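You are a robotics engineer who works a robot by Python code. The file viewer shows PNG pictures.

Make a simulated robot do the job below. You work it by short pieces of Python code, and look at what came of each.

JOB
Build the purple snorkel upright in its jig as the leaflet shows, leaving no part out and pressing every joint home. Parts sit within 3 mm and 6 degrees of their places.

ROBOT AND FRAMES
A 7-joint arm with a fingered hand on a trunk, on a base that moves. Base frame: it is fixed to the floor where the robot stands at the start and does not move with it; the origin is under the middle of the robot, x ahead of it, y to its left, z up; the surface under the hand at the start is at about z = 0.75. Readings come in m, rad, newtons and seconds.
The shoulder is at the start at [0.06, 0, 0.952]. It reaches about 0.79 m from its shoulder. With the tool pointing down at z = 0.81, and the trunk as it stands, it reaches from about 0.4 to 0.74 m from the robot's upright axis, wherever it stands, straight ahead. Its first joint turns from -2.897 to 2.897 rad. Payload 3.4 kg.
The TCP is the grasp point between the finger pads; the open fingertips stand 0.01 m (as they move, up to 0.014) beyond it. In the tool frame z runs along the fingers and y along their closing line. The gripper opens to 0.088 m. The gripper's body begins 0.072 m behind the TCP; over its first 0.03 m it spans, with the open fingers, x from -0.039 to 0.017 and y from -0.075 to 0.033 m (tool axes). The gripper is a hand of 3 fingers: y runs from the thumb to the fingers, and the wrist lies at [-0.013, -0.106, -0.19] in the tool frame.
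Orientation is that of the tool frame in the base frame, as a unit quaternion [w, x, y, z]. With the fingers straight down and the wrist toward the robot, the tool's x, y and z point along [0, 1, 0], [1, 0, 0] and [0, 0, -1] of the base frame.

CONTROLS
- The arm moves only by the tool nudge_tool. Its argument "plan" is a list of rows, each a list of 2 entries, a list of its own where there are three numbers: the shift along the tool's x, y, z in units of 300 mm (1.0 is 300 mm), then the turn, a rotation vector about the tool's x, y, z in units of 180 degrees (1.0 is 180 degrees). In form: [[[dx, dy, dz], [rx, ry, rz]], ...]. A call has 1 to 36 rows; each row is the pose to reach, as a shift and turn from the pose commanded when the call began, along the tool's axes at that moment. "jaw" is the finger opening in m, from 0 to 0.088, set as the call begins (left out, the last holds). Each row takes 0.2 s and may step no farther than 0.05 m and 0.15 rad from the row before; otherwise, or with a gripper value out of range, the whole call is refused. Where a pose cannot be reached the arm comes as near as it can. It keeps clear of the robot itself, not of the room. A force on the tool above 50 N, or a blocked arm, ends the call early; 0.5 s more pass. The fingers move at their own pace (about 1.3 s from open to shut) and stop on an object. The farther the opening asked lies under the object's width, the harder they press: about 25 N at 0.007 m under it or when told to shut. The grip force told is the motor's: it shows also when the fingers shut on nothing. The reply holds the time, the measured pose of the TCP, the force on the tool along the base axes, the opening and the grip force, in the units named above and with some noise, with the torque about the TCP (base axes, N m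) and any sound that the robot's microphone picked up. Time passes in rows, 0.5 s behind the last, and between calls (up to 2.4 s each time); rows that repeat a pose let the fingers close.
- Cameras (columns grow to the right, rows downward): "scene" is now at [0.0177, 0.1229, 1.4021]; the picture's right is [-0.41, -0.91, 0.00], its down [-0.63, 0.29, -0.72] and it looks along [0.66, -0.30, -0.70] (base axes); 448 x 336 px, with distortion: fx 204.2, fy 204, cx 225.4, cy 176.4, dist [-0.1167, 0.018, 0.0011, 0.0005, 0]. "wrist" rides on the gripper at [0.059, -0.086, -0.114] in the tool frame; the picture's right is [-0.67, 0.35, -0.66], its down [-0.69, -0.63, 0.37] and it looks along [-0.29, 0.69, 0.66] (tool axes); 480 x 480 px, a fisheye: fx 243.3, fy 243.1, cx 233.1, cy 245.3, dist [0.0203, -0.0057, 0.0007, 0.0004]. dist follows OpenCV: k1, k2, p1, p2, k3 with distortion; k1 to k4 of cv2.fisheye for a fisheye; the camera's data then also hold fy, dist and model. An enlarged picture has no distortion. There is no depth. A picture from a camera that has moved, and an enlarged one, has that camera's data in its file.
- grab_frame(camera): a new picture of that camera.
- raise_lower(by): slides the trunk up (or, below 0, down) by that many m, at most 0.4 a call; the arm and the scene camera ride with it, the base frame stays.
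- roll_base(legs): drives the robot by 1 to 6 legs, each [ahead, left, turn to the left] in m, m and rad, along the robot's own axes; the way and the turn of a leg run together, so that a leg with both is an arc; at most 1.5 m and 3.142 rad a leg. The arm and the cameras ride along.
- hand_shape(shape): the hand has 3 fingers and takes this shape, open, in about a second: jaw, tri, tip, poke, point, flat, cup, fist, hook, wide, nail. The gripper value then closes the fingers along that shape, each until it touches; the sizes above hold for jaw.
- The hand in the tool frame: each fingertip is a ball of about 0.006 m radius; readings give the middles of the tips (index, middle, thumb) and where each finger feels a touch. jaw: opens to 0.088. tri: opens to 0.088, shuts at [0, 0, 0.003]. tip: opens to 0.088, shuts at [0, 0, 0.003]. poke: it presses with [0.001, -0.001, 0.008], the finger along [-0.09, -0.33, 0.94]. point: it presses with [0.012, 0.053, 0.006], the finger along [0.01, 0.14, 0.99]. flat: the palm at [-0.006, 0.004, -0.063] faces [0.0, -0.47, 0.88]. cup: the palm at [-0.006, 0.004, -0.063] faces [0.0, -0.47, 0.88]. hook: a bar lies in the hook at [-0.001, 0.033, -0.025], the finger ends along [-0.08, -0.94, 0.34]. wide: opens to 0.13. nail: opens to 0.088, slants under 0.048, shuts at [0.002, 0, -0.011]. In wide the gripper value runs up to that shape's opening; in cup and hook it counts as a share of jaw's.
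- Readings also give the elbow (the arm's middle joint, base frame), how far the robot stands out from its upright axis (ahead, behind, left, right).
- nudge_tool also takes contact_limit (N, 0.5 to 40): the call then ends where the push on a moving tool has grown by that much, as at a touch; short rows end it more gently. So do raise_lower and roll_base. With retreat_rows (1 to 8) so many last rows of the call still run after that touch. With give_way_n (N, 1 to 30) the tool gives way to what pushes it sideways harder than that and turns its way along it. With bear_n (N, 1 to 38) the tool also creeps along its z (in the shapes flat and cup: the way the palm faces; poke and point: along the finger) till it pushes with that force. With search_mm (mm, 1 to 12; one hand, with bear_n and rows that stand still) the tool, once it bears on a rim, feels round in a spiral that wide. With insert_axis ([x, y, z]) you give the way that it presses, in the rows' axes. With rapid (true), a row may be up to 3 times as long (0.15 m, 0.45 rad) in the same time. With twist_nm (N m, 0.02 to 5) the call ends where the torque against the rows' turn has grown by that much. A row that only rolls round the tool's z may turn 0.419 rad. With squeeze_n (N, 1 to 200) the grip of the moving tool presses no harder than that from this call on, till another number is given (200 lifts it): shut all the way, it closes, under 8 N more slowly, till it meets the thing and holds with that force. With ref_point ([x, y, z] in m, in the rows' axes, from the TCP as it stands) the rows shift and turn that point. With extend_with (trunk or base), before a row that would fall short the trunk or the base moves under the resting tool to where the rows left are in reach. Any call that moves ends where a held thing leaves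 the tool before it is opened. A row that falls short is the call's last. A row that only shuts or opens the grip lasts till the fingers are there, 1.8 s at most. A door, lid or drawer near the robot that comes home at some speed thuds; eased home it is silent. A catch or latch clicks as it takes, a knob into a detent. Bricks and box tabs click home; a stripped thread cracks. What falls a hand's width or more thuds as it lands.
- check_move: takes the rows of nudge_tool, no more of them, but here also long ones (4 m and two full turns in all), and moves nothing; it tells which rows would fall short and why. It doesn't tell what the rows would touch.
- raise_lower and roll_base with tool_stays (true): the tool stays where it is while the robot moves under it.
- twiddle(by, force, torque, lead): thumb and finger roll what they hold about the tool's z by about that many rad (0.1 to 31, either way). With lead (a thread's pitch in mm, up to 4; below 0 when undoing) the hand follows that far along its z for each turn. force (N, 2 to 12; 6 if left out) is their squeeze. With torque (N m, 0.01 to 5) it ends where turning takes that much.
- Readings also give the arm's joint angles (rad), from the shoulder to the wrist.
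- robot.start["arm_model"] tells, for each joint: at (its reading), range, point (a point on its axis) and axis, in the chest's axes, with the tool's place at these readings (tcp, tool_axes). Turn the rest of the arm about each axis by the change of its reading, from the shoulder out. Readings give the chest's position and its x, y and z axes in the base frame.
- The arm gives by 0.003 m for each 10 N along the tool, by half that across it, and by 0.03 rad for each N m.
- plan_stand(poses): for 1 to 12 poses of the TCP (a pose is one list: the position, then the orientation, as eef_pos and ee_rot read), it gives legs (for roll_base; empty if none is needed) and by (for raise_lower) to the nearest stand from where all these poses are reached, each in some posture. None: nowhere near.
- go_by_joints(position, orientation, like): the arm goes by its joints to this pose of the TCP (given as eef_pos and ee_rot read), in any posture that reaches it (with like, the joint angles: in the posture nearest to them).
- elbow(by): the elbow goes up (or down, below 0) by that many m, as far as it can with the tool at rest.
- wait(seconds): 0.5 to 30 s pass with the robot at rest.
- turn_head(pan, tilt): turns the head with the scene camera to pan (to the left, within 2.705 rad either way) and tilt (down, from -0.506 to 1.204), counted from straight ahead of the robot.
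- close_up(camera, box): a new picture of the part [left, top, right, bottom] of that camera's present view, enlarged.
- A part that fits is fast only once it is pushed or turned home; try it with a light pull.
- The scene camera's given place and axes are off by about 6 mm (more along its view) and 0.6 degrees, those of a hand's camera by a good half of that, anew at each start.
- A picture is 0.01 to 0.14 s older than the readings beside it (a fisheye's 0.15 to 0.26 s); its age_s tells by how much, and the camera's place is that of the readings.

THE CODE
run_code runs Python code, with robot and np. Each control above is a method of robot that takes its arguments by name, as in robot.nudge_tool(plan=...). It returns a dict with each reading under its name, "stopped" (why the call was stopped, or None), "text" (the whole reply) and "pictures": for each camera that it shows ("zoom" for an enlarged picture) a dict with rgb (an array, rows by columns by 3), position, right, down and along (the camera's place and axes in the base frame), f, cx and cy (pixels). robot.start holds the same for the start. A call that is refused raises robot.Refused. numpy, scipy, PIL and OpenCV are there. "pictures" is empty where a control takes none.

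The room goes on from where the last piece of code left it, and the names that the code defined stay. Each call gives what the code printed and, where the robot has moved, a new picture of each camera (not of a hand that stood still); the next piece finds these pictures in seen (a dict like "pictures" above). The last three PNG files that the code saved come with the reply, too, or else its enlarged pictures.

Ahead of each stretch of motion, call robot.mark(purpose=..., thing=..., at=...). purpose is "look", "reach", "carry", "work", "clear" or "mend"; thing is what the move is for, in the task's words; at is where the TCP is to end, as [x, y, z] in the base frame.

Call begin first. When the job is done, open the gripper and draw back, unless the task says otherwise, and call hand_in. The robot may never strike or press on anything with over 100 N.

Request:
begin()

```text
The code runs in /workdir/runs/start0.
t: 0.0
eef_pos: [0.3545, -0.2235, 1.1023]
ee_rot: [0.0, 0.707, 0.707, 0.0]
ft_force: [0.4, -0.5, 0.6]
moment: [-0.01, 0.01, 0.02]
gripper_width: 0.0875
grasp_force: 0.1
shape: jaw
fingertips: [[0.0047, 0.0487, 0.0029], [-0.0091, 0.0503, 0.0023], [-0.0005, -0.0491, 0.0005]]
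joint angles: [0.599, -0.136, -0.258, 1.562, 0.459, 1.29, -0.895]
elbow: [0.0508, -0.0081, 1.2145]
trunk travel left (down, up): [-0.425, 0.165]
robot x, y, heading: [0.0026, 0.0006, -0.004]
stands out: [0.419, 0.245, 0.24, 0.285]
chest position: [-0.0012, -0.0003, 0.9514]
chest axes: [[1.0, 0.0, 0.0007], [0.0, 1.0, -0.0002], [-0.0007, 0.0002, 1.0]]
head pan, tilt: [-0.424, 0.77]
at 0 s; pictures: scene, wrist
```

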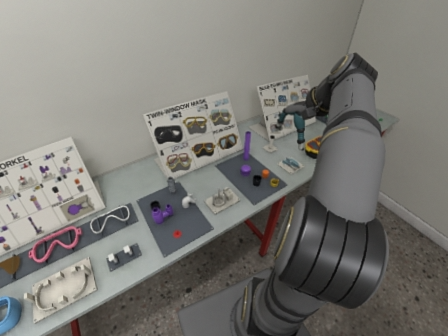

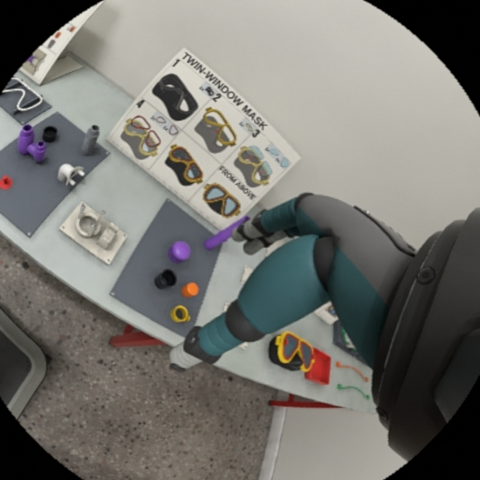

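```python
print(robot.start.keys())
for k,v in robot.start.items():
    if k!='pictures': print(k, v)
from PIL import Image
def sv(r,name,cam='zoom'):
    Image.fromarray(r['pictures'][cam]['rgb']).save(name)
r=robot.close_up(camera='scene',box=[0,130,120,260]); sv(r,'a.png'); print({k:v for k,v in r['pictures']['zoom'].items() if k!='rgb'}, r['pictures']['zoom']['rgb'].shape)
r=robot.close_up(camera='scene',box=[130,160,250,260]); sv(r,'b.png')
r=robot.close_up(camera='scene',box=[200,120,320,220]); sv(r,'c.png')
```

```text
dict_keys(['stopped', 'text', 't', 'eef_pos', 'ee_rot', 'ft_force', 'moment', 'gripper_width', 'grasp_force', 'shape', 'fingertips', 'joint angles', 'elbow', 'trunk travel left (down, up)', 'robot x, y, heading', 'stands out', 'chest position', 'chest axes', 'head pan, tilt', 'pictures', 'arm_model'])
stopped None
text t: 0.0
eef_pos: [0.3545, -0.2235, 1.1023]
ee_rot: [0.0, 0.707, 0.707, 0.0]
ft_force: [0.4, -0.5, 0.6]
moment: [-0.01, 0.01, 0.02]
gripper_width: 0.0875
grasp_force: 0.1
shape: jaw
fingertips: [[0.0047, 0.0487, 0.0029], [-0.0091, 0.0503, 0.0023], [-0.0005, -0.0491, 0.0005]]
joint angles: [0.599, -0.136, -0.258, 1.562, 0.459, 1.29, -0.895]
elbow: [0.0508, -0.0081, 1.2145]
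trunk travel left (down, up): [-0.425, 0.165]
robot x, y, heading: [0.0026, 0.0006, -0.004]
stands out: [0.419, 0.245, 0.24, 0.285]
chest position: [-0.0012, -0.0003, 0.9514]
chest axes: [[1.0, 0.0, 0.0007], [0.0, 1.0, -0.0002], [-0.0007, 0.0002, 1.0]]
head pan, tilt: [-0.424, 0.77]
t 0.0
eef_pos [0.3545, -0.2235, 1.1023]
ee_rot [0.0, 0.707, 0.707, 0.0]
ft_force [0.4, -0.5, 0.6]
moment [-0.01, 0.01, 0.02]
gripper_width 0.0875
grasp_force 0.1
shape jaw
fingertips [[0.0047, 0.0487, 0.0029], [-0.0091, 0.0503, 0.0023], [-0.0005, -0.0491, 0.0005]]
joint angles [0.599, -0.136, -0.258, 1.562, 0.459, 1.29, -0.895]
elbow [0.0508, -0.0081, 1.2145]
trunk travel left (down, up) [-0.425, 0.165]
robot x, y, heading [0.0026, 0.0006, -0.004]
stands out [0.419, 0.245, 0.24, 0.285]
chest position [-0.0012, -0.0003, 0.9514]
chest axes [[1.0, 0.0, 0.0007], [0.0, 1.0, -0.0002], [-0.0007, 0.0002, 1.0]]
head pan, tilt [-0.424, 0.77]
arm_model {'at': [0.59952, -0.13596, -0.25813, 1.5619, 0.45955, 1.29015, -0.89623], 'range': [[-2.86234, 2.86234], [-1.46608, 2.05949], [-2.56563, 2.56563], [0.03491, 2.56563], [-2.86234, 2.86234], [-2.00713, 2.00713], [-3.00197, 3.00197]], 'point': [[0.0605, -0.0002, -0.1532], [0.0606, -0.0002, 0.0003], [0.0519, 0.0057, 0.0777], [0.0538, -0.0061, 0.2628], [0.114, -0.0779, 0.3105], [0.2505, -0.2364, 0.34], [0.2925, -0.2364, 0.284]], 'axis': [[-0.0007, 0.0002, -1.0], [0.5642, 0.8256, -0.0002], [-0.1113, 0.0763, 0.9909], [0.7543, 0.6556, 0.0343], [0.646, -0.7505, 0.1394], [0.6242, 0.6244, 0.4696], [0.6012, 0.0001, -0.7991]], 'slides': [False, False, False, False, False, False, False], 'tcp': [0.3562, -0.2237, 0.1501], 'tool_axes': [[0.0001, 1.0, 0.0002], [1.0, -0.0001, -0.0008], [-0.0008, 0.0002, -1.0]]}
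{'position': array([0.0177, 0.1229, 1.4021]), 'right': array([-0.4109, -0.9117,  0.    ]), 'down': array([-0.6341,  0.2858, -0.7185]), 'along': array([ 0.6551, -0.2952, -0.6955]), 'f': 440.2, 'cx': 631.0, 'cy': 119.0, 'age_s': 0.047} (333, 448, 3)
at 0 s; pictures: a.png, b.png, c.png
```

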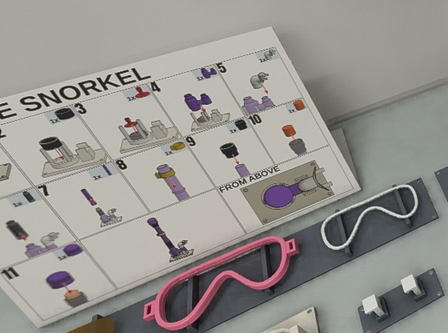

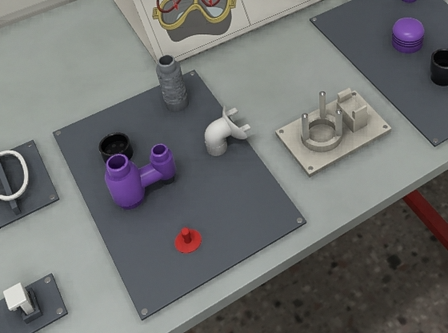

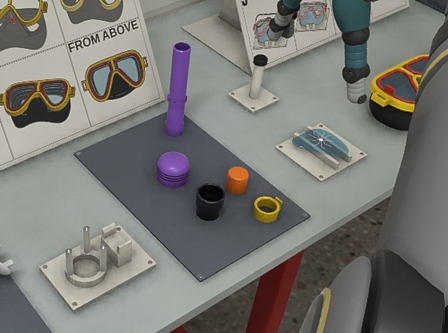

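```python
robot.mark(purpose='look',thing='snorkel leaflet',at=[0.3545,-0.2235,1.1023])
r=robot.turn_head(pan=0.45,tilt=0.68)
print(r['text'])
```

```text
t: 1.6
eef_pos: [0.3546, -0.2237, 1.1023]
ee_rot: [0.001, 0.707, 0.707, 0.001]
ft_force: [-0.3, 0.4, -0.1]
moment: [0.0, 0.01, -0.01]
gripper_width: 0.0875
grasp_force: 0.1
shape: jaw
fingertips: [[0.0047, 0.0487, 0.0029], [-0.0091, 0.0503, 0.0023], [-0.0005, -0.0491, 0.0005]]
joint angles: [0.599, -0.136, -0.258, 1.562, 0.461, 1.29, -0.897]
elbow: [0.0508, -0.0081, 1.2145]
trunk travel left (down, up): [-0.425, 0.165]
robot x, y, heading: [0.0026, 0.0006, -0.004]
stands out: [0.419, 0.245, 0.268, 0.285]
chest position: [-0.0012, -0.0002, 0.9514]
chest axes: [[1.0, 0.0, 0.0007], [0.0, 1.0, -0.0003], [-0.0007, 0.0003, 1.0]]
head pan, tilt: [0.45, 0.682]
at 2 s; pictures: scene, wrist
```

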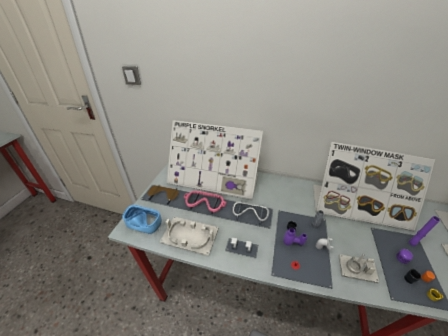

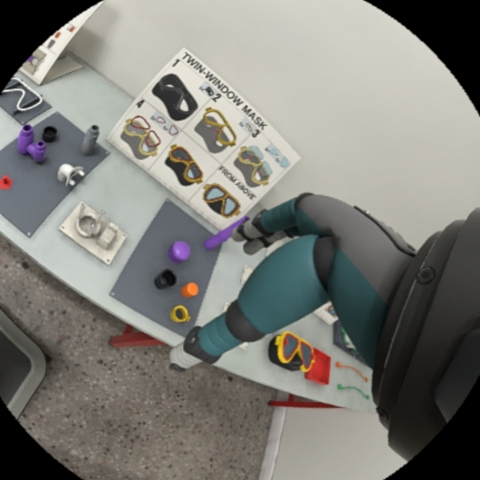

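```python
def zoom(box,name,cam='scene',scale=2):
    r=robot.close_up(camera=cam,box=list(box))
    p=r['pictures']['zoom']
    im=Image.fromarray(p['rgb'])
    if scale!=1: im=im.resize((int(im.width*scale),int(im.height*scale)),Image.LANCZOS)
    im.save(name)
    return p
zoom([160,115,270,202],'a.png')
zoom([168,125,218,163],'b.png')
zoom([215,128,265,166],'c.png')
```

```text
at 2 s; pictures: a.png, b.png, c.png
```

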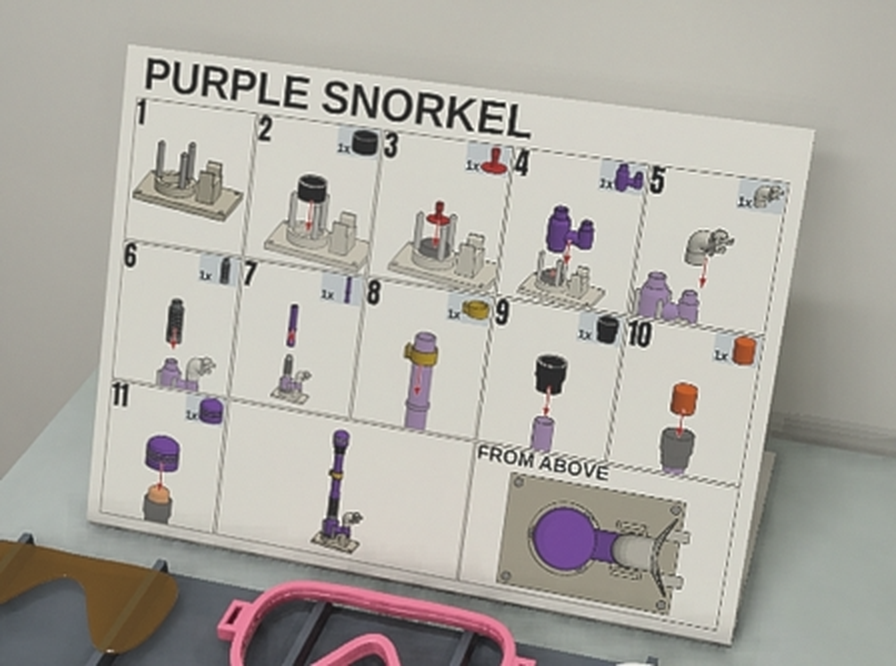

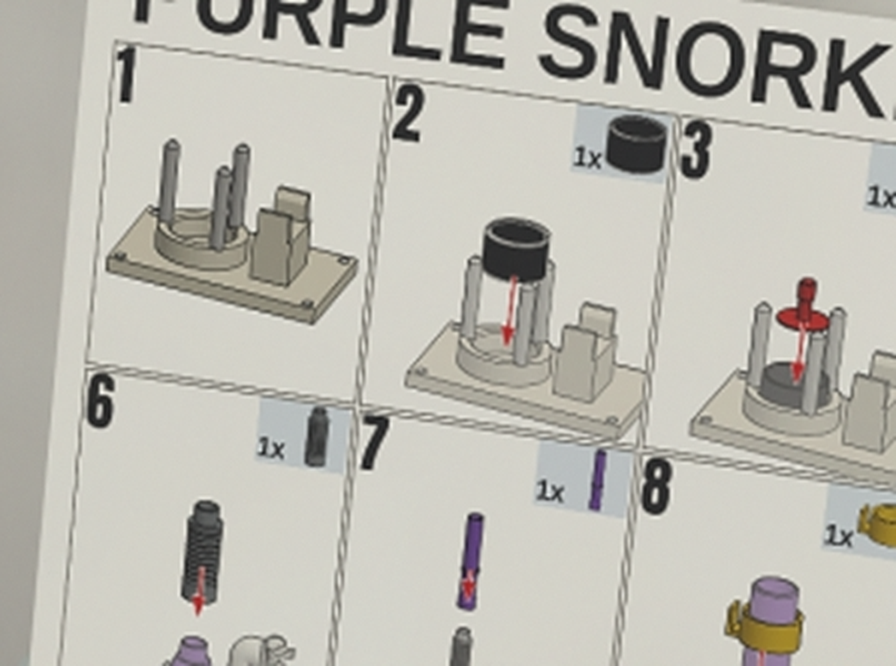

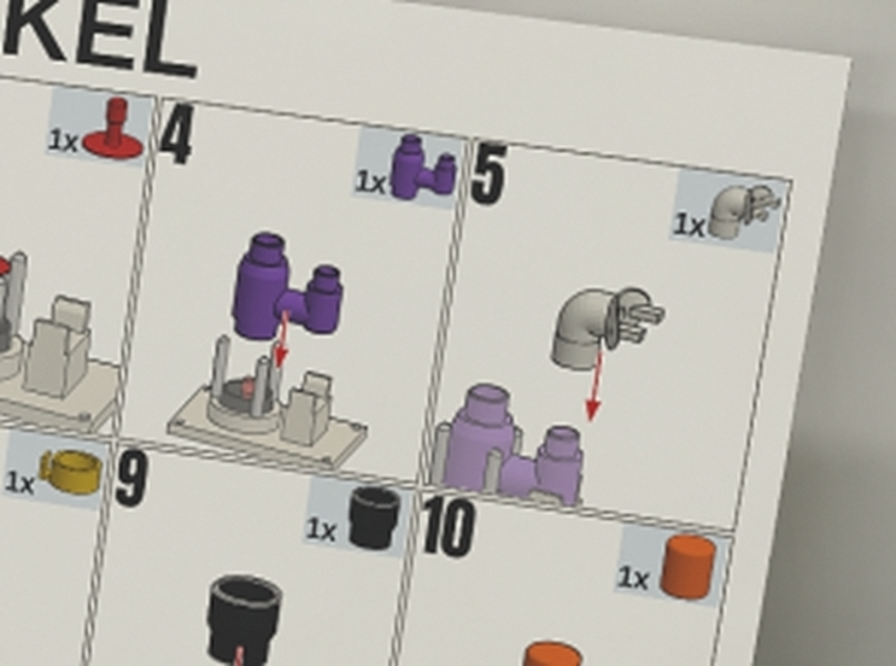

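```python
zoom([168,146,218,184],'a.png')
zoom([205,150,262,200],'b.png')
zoom([185,163,225,193],'c.png')
```

```text
at 2 s; pictures: a.png, b.png, c.png
```

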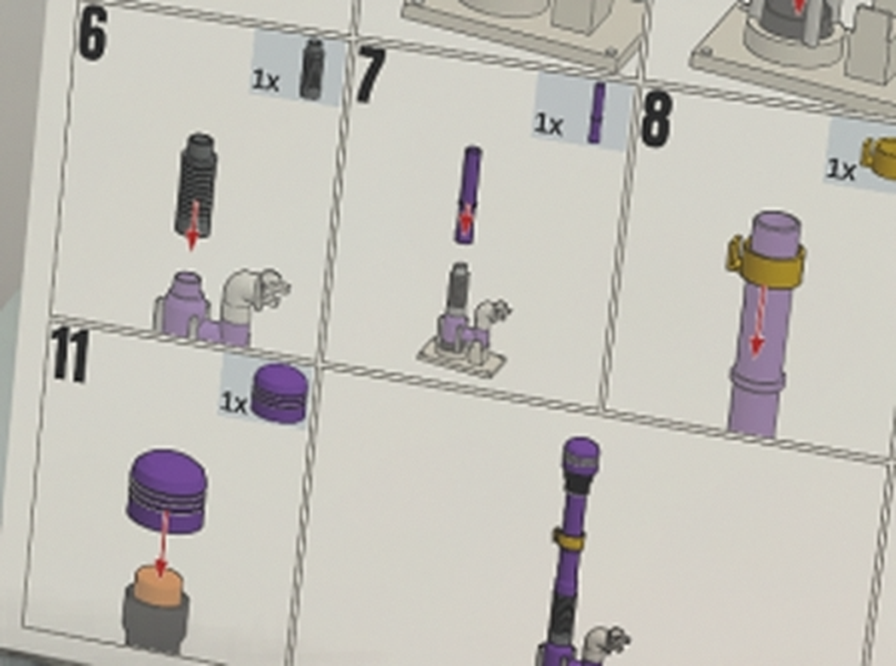

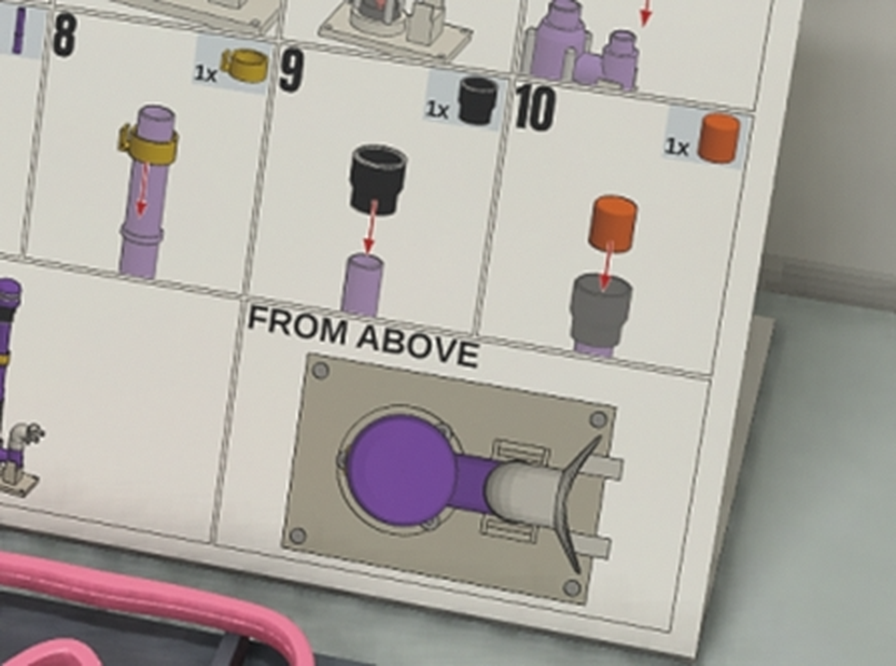

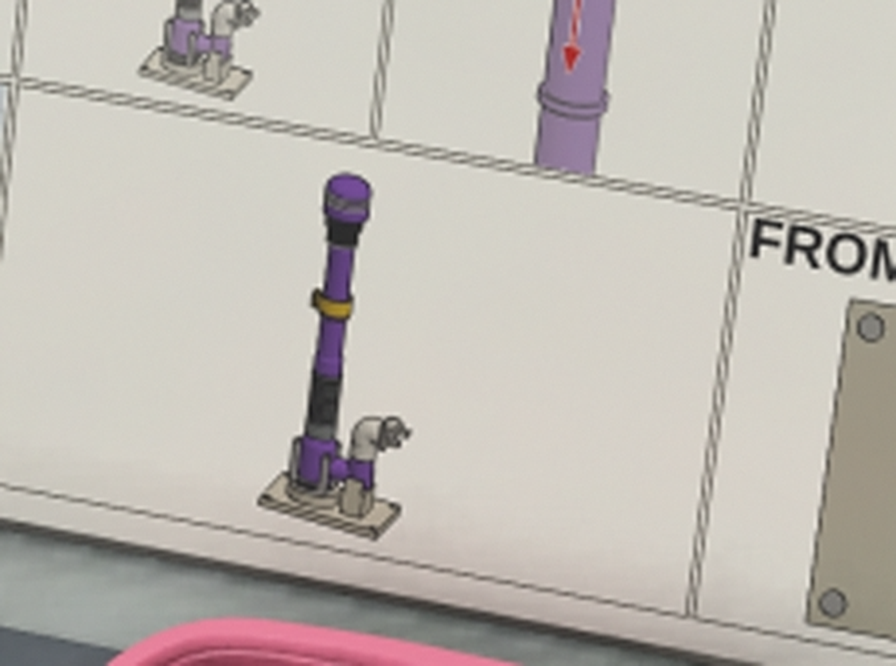

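```python
zoom([275,205,345,275],'a.png')
zoom([330,240,390,290],'b.png')
zoom([380,210,448,310],'c.png')
```

```text
at 2 s; pictures: a.png, b.png, c.png
```

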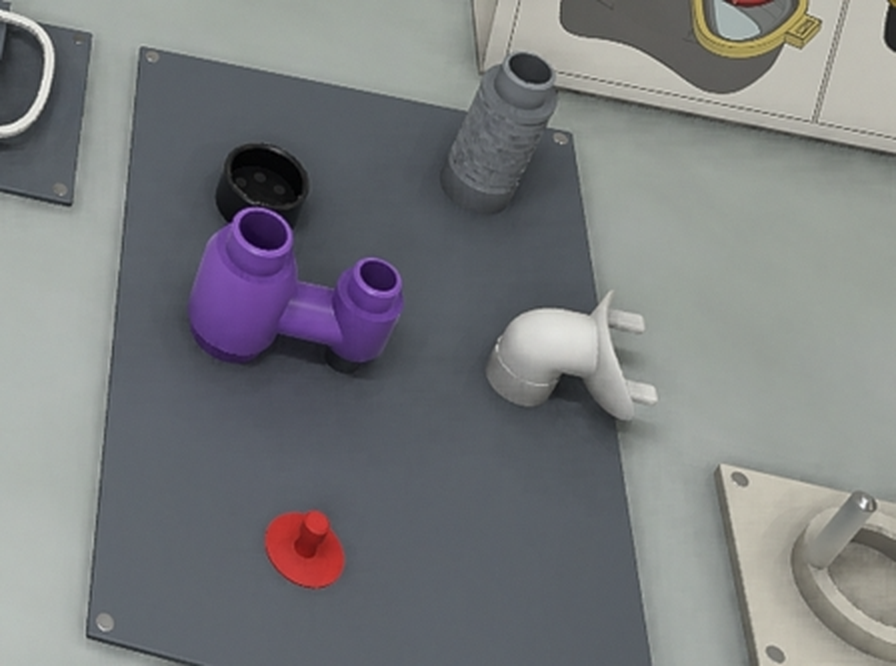

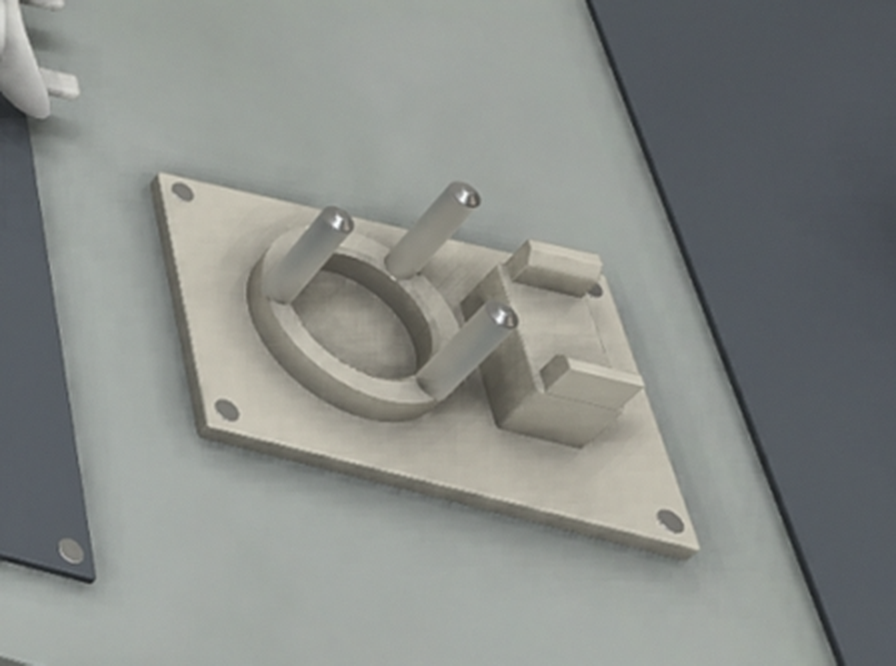

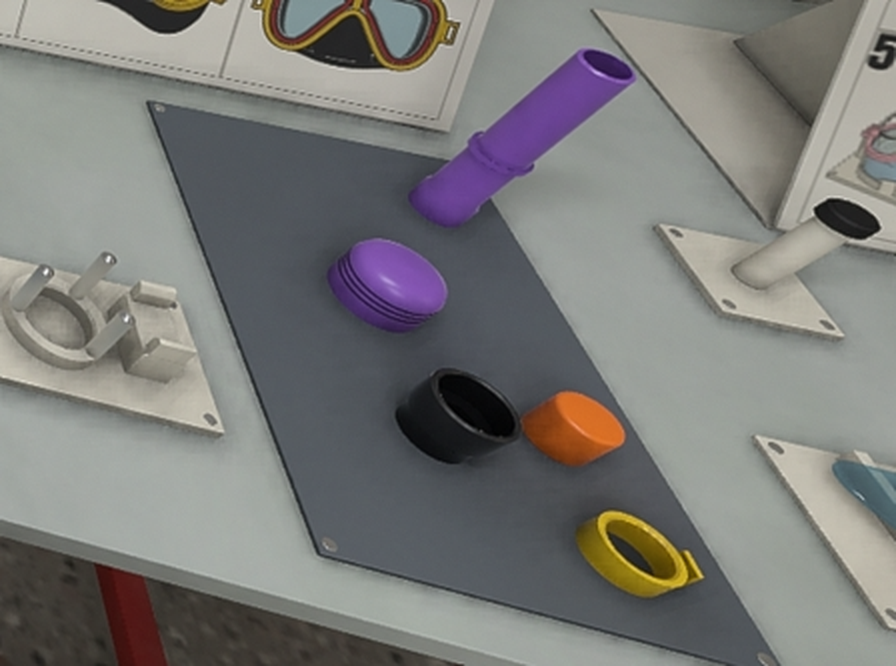

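```python
import cv2, pickle
from scipy.spatial.transform import Rotation as Rot
np.set_printoptions(precision=4,suppress=True,linewidth=150)
PICS={}
STATE={'last':r}
def Z(key,box,cam='scene',save=None,scale=2):
    r=robot.close_up(camera=cam,box=[float(b) for b in box])
    p=dict(r['pictures']['zoom']); p['cam']=cam; p['state']={k:v for k,v in STATE['last'].items() if k not in('pictures','text')}
    PICS[key]=p
    if save:
        im=Image.fromarray(p['rgb']); im=im.resize((int(im.width*scale),int(im.height*scale)),Image.LANCZOS); im.save(save)
    return p
STATE['last']=robot.wait(seconds=0.5) if False else r
print({k:v for k,v in seen['scene'].items() if k!='rgb'})
print({k:v for k,v in seen['wrist'].items() if k!='rgb'})
Z('s1_left',[270,205,345,290]); Z('s1_jig',[330,240,390,290]); Z('s1_right',[370,210,448,310])
Z('s1_leaf_above',[215,170,255,200]); Z('s1_leaf_fin',[185,163,225,193])
robot.mark(purpose='look',thing='jig and parts',at=[0.3545,-0.2235,1.1023])
r=robot.turn_head(pan=-0.15,tilt=0.92); STATE['last']=r
print(r['text'])
print({k:v for k,v in r['pictures']['scene'].items() if k!='rgb'})
```

```text
{'position': array([0.0203, 0.1976, 1.4098]), 'right': array([ 0.4352, -0.9003,  0.0005]), 'down': array([-0.5669, -0.2745, -0.7767]), 'along': array([ 0.6995,  0.3377, -0.6298]), 'f': 204.2, 'cx': 225.4, 'cy': 176.4, 'fy': 204.0, 'dist': array([-0.1167,  0.018 ,  0.0011,  0.0005,  0.    ]), 'model': 'radial', 'age_s': 0.028}
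{'position': array([ 0.2693, -0.1628,  1.2152]), 'right': array([ 0.3468, -0.67  ,  0.6564]), 'down': array([-0.6291, -0.6853, -0.367 ]), 'along': array([ 0.6957, -0.2856, -0.6592]), 'f': 243.3, 'cx': 233.1, 'cy': 245.3, 'fy': 243.1, 'dist': array([ 0.0203, -0.0057,  0.0007,  0.0004]), 'model': 'fisheye', 'age_s': 0.19}
t: 3.0
eef_pos: [0.3547, -0.2237, 1.1022]
ee_rot: [0.001, 0.707, 0.707, 0.001]
ft_force: [0.6, 0.1, 0.4]
moment: [0.0, 0.02, -0.01]
gripper_width: 0.0875
grasp_force: 0.1
shape: jaw
fingertips: [[0.0047, 0.0487, 0.0029], [-0.0091, 0.0503, 0.0023], [-0.0005, -0.0491, 0.0005]]
joint angles: [0.599, -0.136, -0.258, 1.562, 0.461, 1.29, -0.897]
elbow: [0.0508, -0.0081, 1.2145]
trunk travel left (down, up): [-0.425, 0.165]
robot x, y, heading: [0.0026, 0.0006, -0.004]
stands out: [0.419, 0.245, 0.237, 0.285]
chest position: [-0.0012, -0.0003, 0.9514]
chest axes: [[1.0, 0.0, 0.0007], [0.0, 1.0, -0.0002], [-0.0007, 0.0002, 1.0]]
head pan, tilt: [-0.15, 0.92]
Traceback (most recent call last):
  File "code6", line 21, in <module>
    print({k:v for k,v in r['pictures']['scene'].items() if k!='rgb'})
                          ~~~~~~~~~~~~~^^^^^^^^^
KeyError: 'scene'
at 3 s; pictures: scene, wrist, 018_zoom.png, 019_zoom.png, 020_zoom.png
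```

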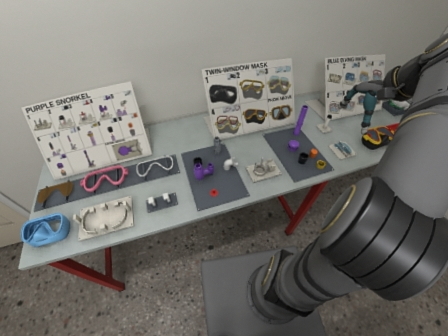

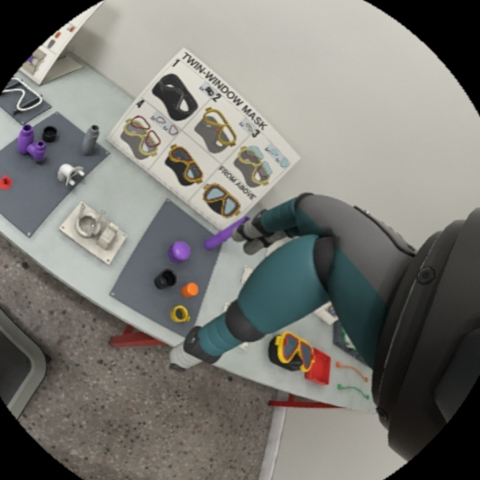

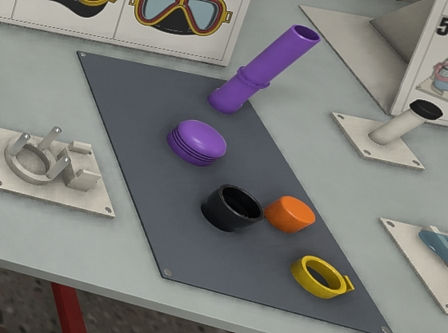

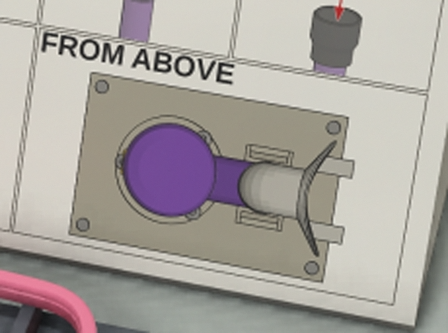

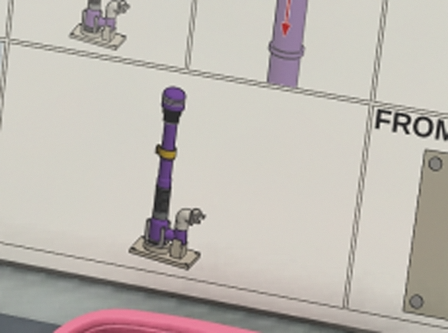

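```python
Z('s2_jig',[238,150,292,190],save='a.png')
Z('w0_jig',[55,195,135,275],cam='wrist',save='b.png')
Z('s2_left',[178,135,252,212],save='c.png')
for k in ['s2_jig','w0_jig','s2_left']:
    print({kk:v for kk,v in PICS[k].items() if kk not in('rgb','state')},PICS[k]['rgb'].shape)
```

```text
{'position': array([0.0162, 0.1468, 1.3897]), 'right': array([-0.1488, -0.9889,  0.0001]), 'down': array([-0.7861,  0.1182, -0.6066]), 'along': array([ 0.5999, -0.0904, -0.795 ]), 'f': 1665.0, 'cx': -102.8, 'cy': 219.8, 'age_s': 0.028, 'cam': 'scene'} (333, 448, 3)
{'position': array([ 0.2693, -0.1629,  1.2152]), 'right': array([ 0.3468, -0.67  ,  0.6564]), 'down': array([-0.6291, -0.6852, -0.3671]), 'along': array([ 0.6957, -0.2856, -0.6591]), 'f': 1005.8, 'cx': 907.4, 'cy': 293.2, 'age_s': 0.191, 'cam': 'wrist'} (480, 480, 3)
{'position': array([0.0162, 0.1468, 1.3897]), 'right': array([-0.1488, -0.9889,  0.0001]), 'down': array([-0.7861,  0.1182, -0.6066]), 'along': array([ 0.5999, -0.0904, -0.795 ]), 'f': 872.2, 'cx': 269.1, 'cy': 178.9, 'age_s': 0.028, 'cam': 'scene'} (333, 448, 3)
at 3 s; pictures: a.png, b.png, c.png
```

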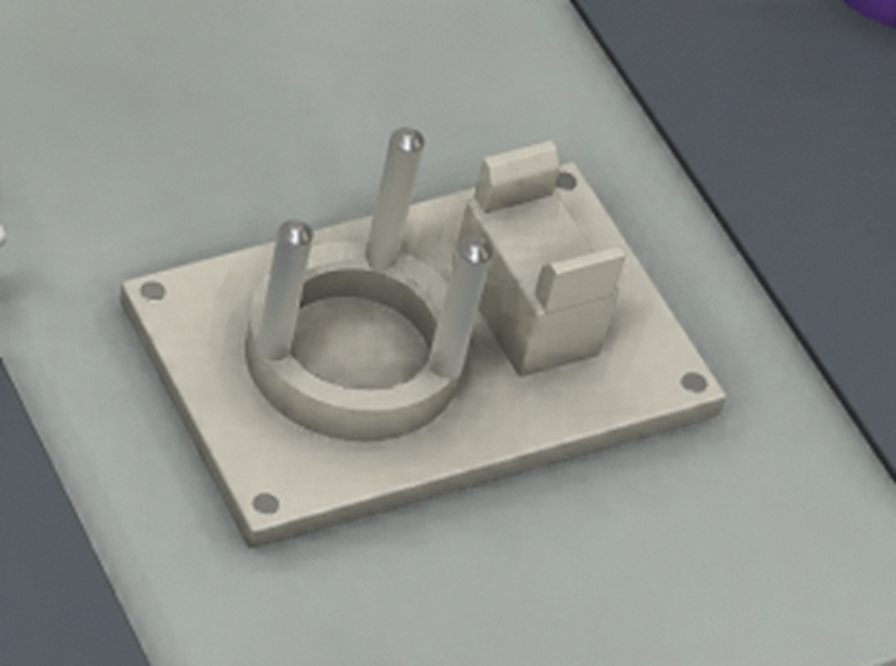

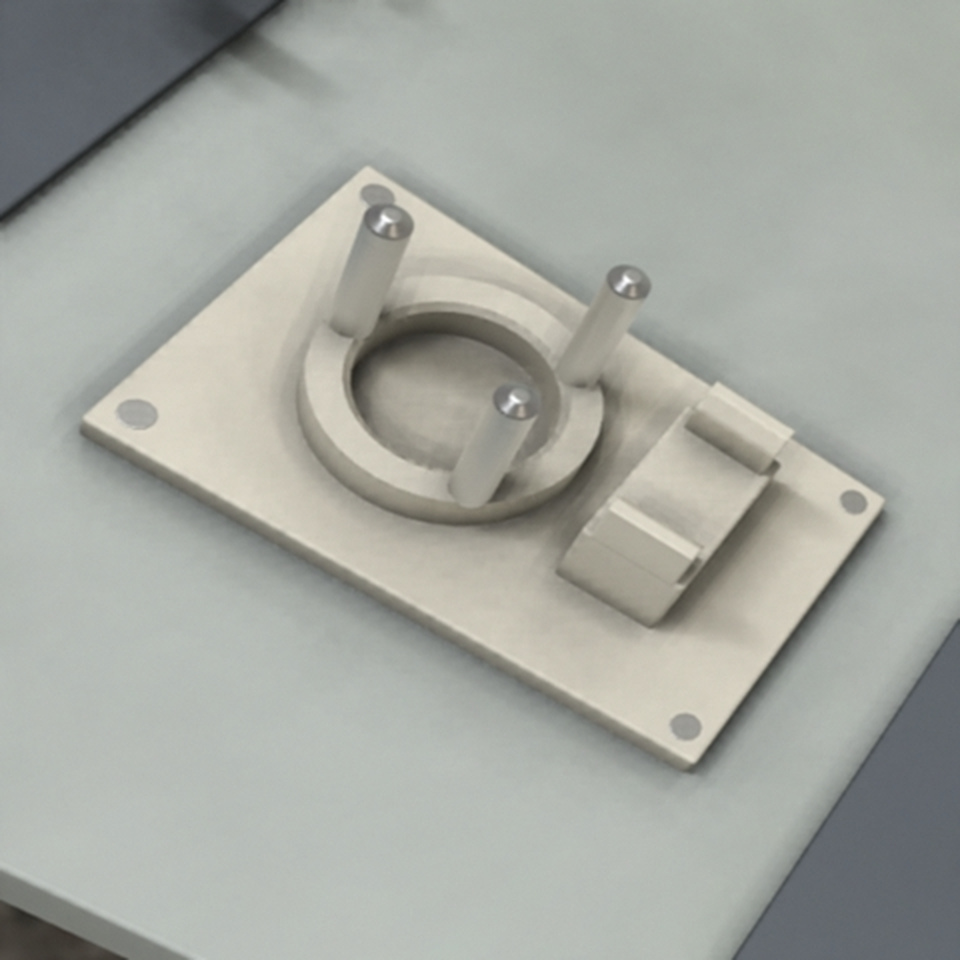

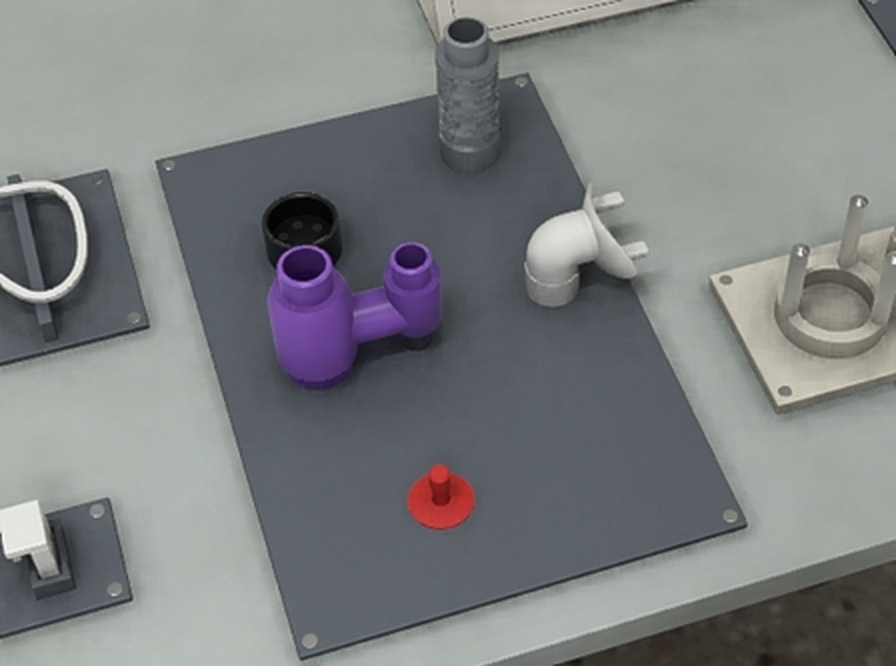

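```python
def ray(p,u,v,s=2):
    if isinstance(p,str): p=PICS[p]
    u=(u+0.5)/s-0.5; v=(v+0.5)/s-0.5
    d=np.array(p['along'])+np.array(p['right'])*(u-p['cx'])/p['f']+np.array(p['down'])*(v-p['cy'])/p['f']
    return np.array(p['position']),d/np.linalg.norm(d)
def proj(p,X,s=2):
    if isinstance(p,str): p=PICS[p]
    d=np.atleast_2d(X)-np.array(p['position'])
    z=d@p['along']; u=p['cx']+p['f']*(d@p['right'])/z; v=p['cy']+p['f']*(d@p['down'])/z
    return np.stack([(u+0.5)*s-0.5,(v+0.5)*s-0.5],-1)
def tri(obs):
    A=np.zeros((3,3));b=np.zeros(3);rs=[ray(*o) for o in obs]
    for o,d in rs:
        M=np.eye(3)-np.outer(d,d);A+=M;b+=M@o
    X=np.linalg.solve(A,b)
    return X,[round(float(np.linalg.norm(np.cross(X-o,d))*1000),2) for o,d in rs]
def onz(p,u,v,z,s=2):
    o,d=ray(p,u,v,s); return o+d*(z-o[2])/d[2]
J={'sFL':((152,291),(377,195),(181,190)),'sNL':((265,503),(136,413),(226,409)),'sNR':((693,382),(685,726),(670,520)),'sFR':((565,181),(853,501),(594,290)),
'pL':((295,231),(389,215),(337,216)),'pF':((407,137),(629,278),(465,193)),'pN':((477,248),(517,397),(504,314))}
for k,(a,b,c) in J.items():
    print(k,*tri([('s2_jig',*a),('w0_jig',*b)]),*tri([('s2_jig',*a),('w0_jig',*b),('s1_jig',*c)]))
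Z('w0_left',[0,105,115,220],cam='wrist',save='a.png')
Z('w0_right',[105,195,255,345],cam='wrist',save='b.png')
Z('s2_right',[265,100,345,185],save='c.png');
```

```text
sFL [ 0.5196 -0.0197  0.7593] [4.1, 4.1] [ 0.5201 -0.0195  0.7585] [4.08, 4.14, 0.4]
sNL [ 0.4512 -0.032   0.7612] [4.17, 4.17] [ 0.4517 -0.0317  0.7601] [4.2, 4.18, 0.54]
sNR [ 0.4704 -0.142   0.762 ] [4.47, 4.47] [ 0.4711 -0.1419  0.7608] [4.32, 4.65, 0.61]
sFR [ 0.5387 -0.1305  0.76  ] [4.43, 4.43] [ 0.5387 -0.1305  0.7597] [4.6, 4.26, 0.38]
pL [ 0.4879 -0.0411  0.8146] [3.81, 3.81] [ 0.4884 -0.0409  0.8138] [3.82, 3.83, 0.45]
pF [ 0.512  -0.0739  0.8143] [4.24, 4.24] [ 0.5123 -0.0738  0.8135] [4.34, 4.16, 0.39]
pN [ 0.4758 -0.0804  0.8159] [3.95, 3.95] [ 0.4762 -0.0802  0.815 ] [4.04, 3.88, 0.48]
at 3 s; pictures: a.png, b.png, c.png
```

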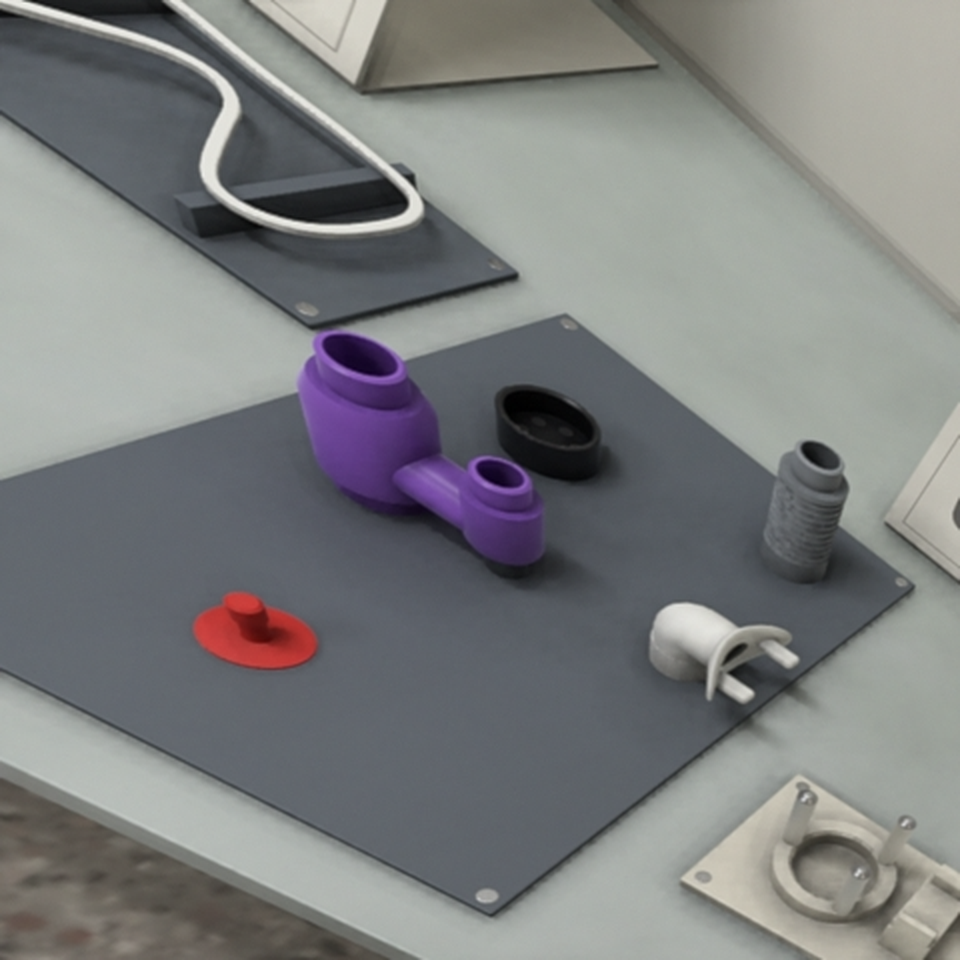

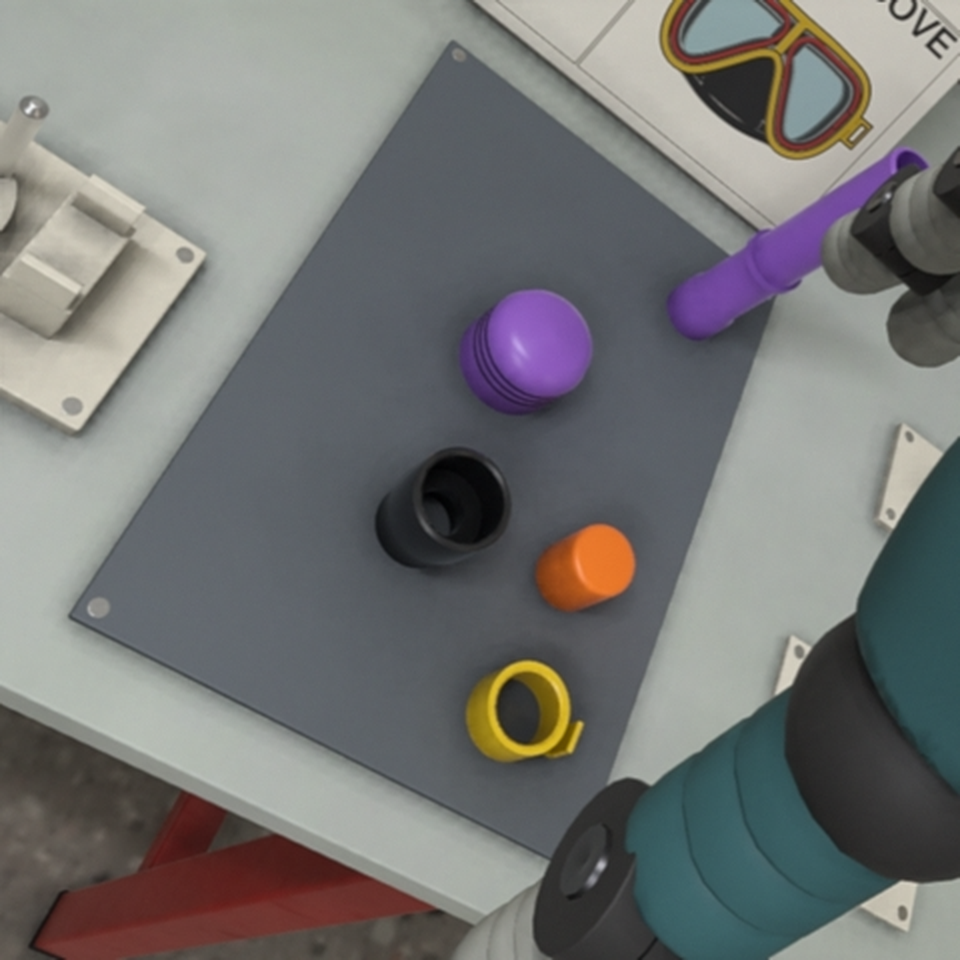

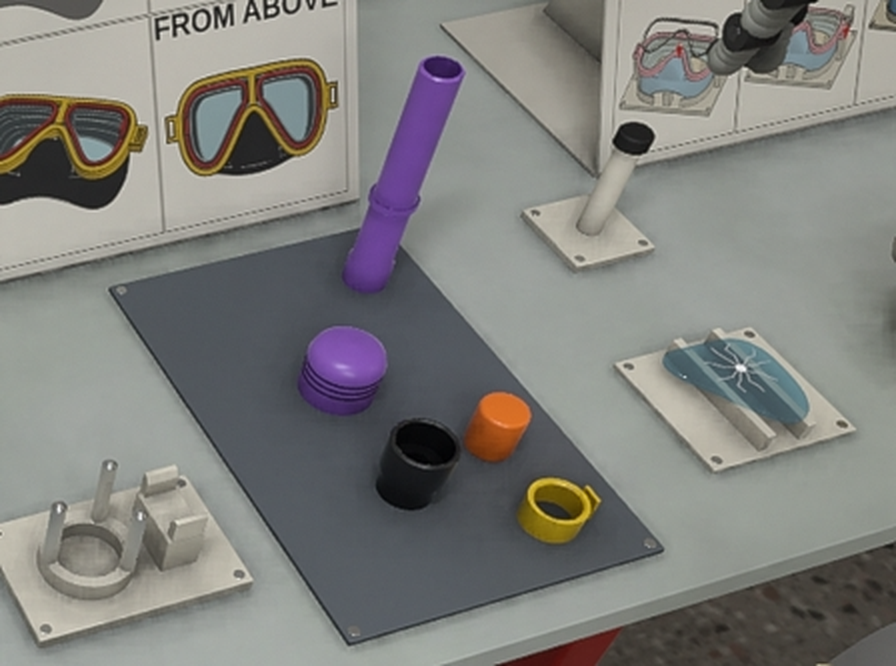

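```python
Z('s2_body',[186,150,226,184],save='a.png')
Z('s2_mouth',[205,134,250,174],save='b.png')
Z('s2_valve',[194,180,250,212])
Z('s2_tube',[278,102,324,152])
Z('s2_small',[282,135,334,178],save='c.png')
Z('w0_small',[145,235,225,330],cam='wrist')
Z('w0_tube',[195,200,265,270],cam='wrist')
Z('w0_body',[8,115,72,179],cam='wrist')
Z('w0_mouth',[50,118,120,192],cam='wrist')
Z('w0_fing',[160,190,330,380],cam='wrist');
Z('s2_fing',[330,70,400,130]);
```

```text
at 3 s; pictures: a.png, b.png, c.png
```

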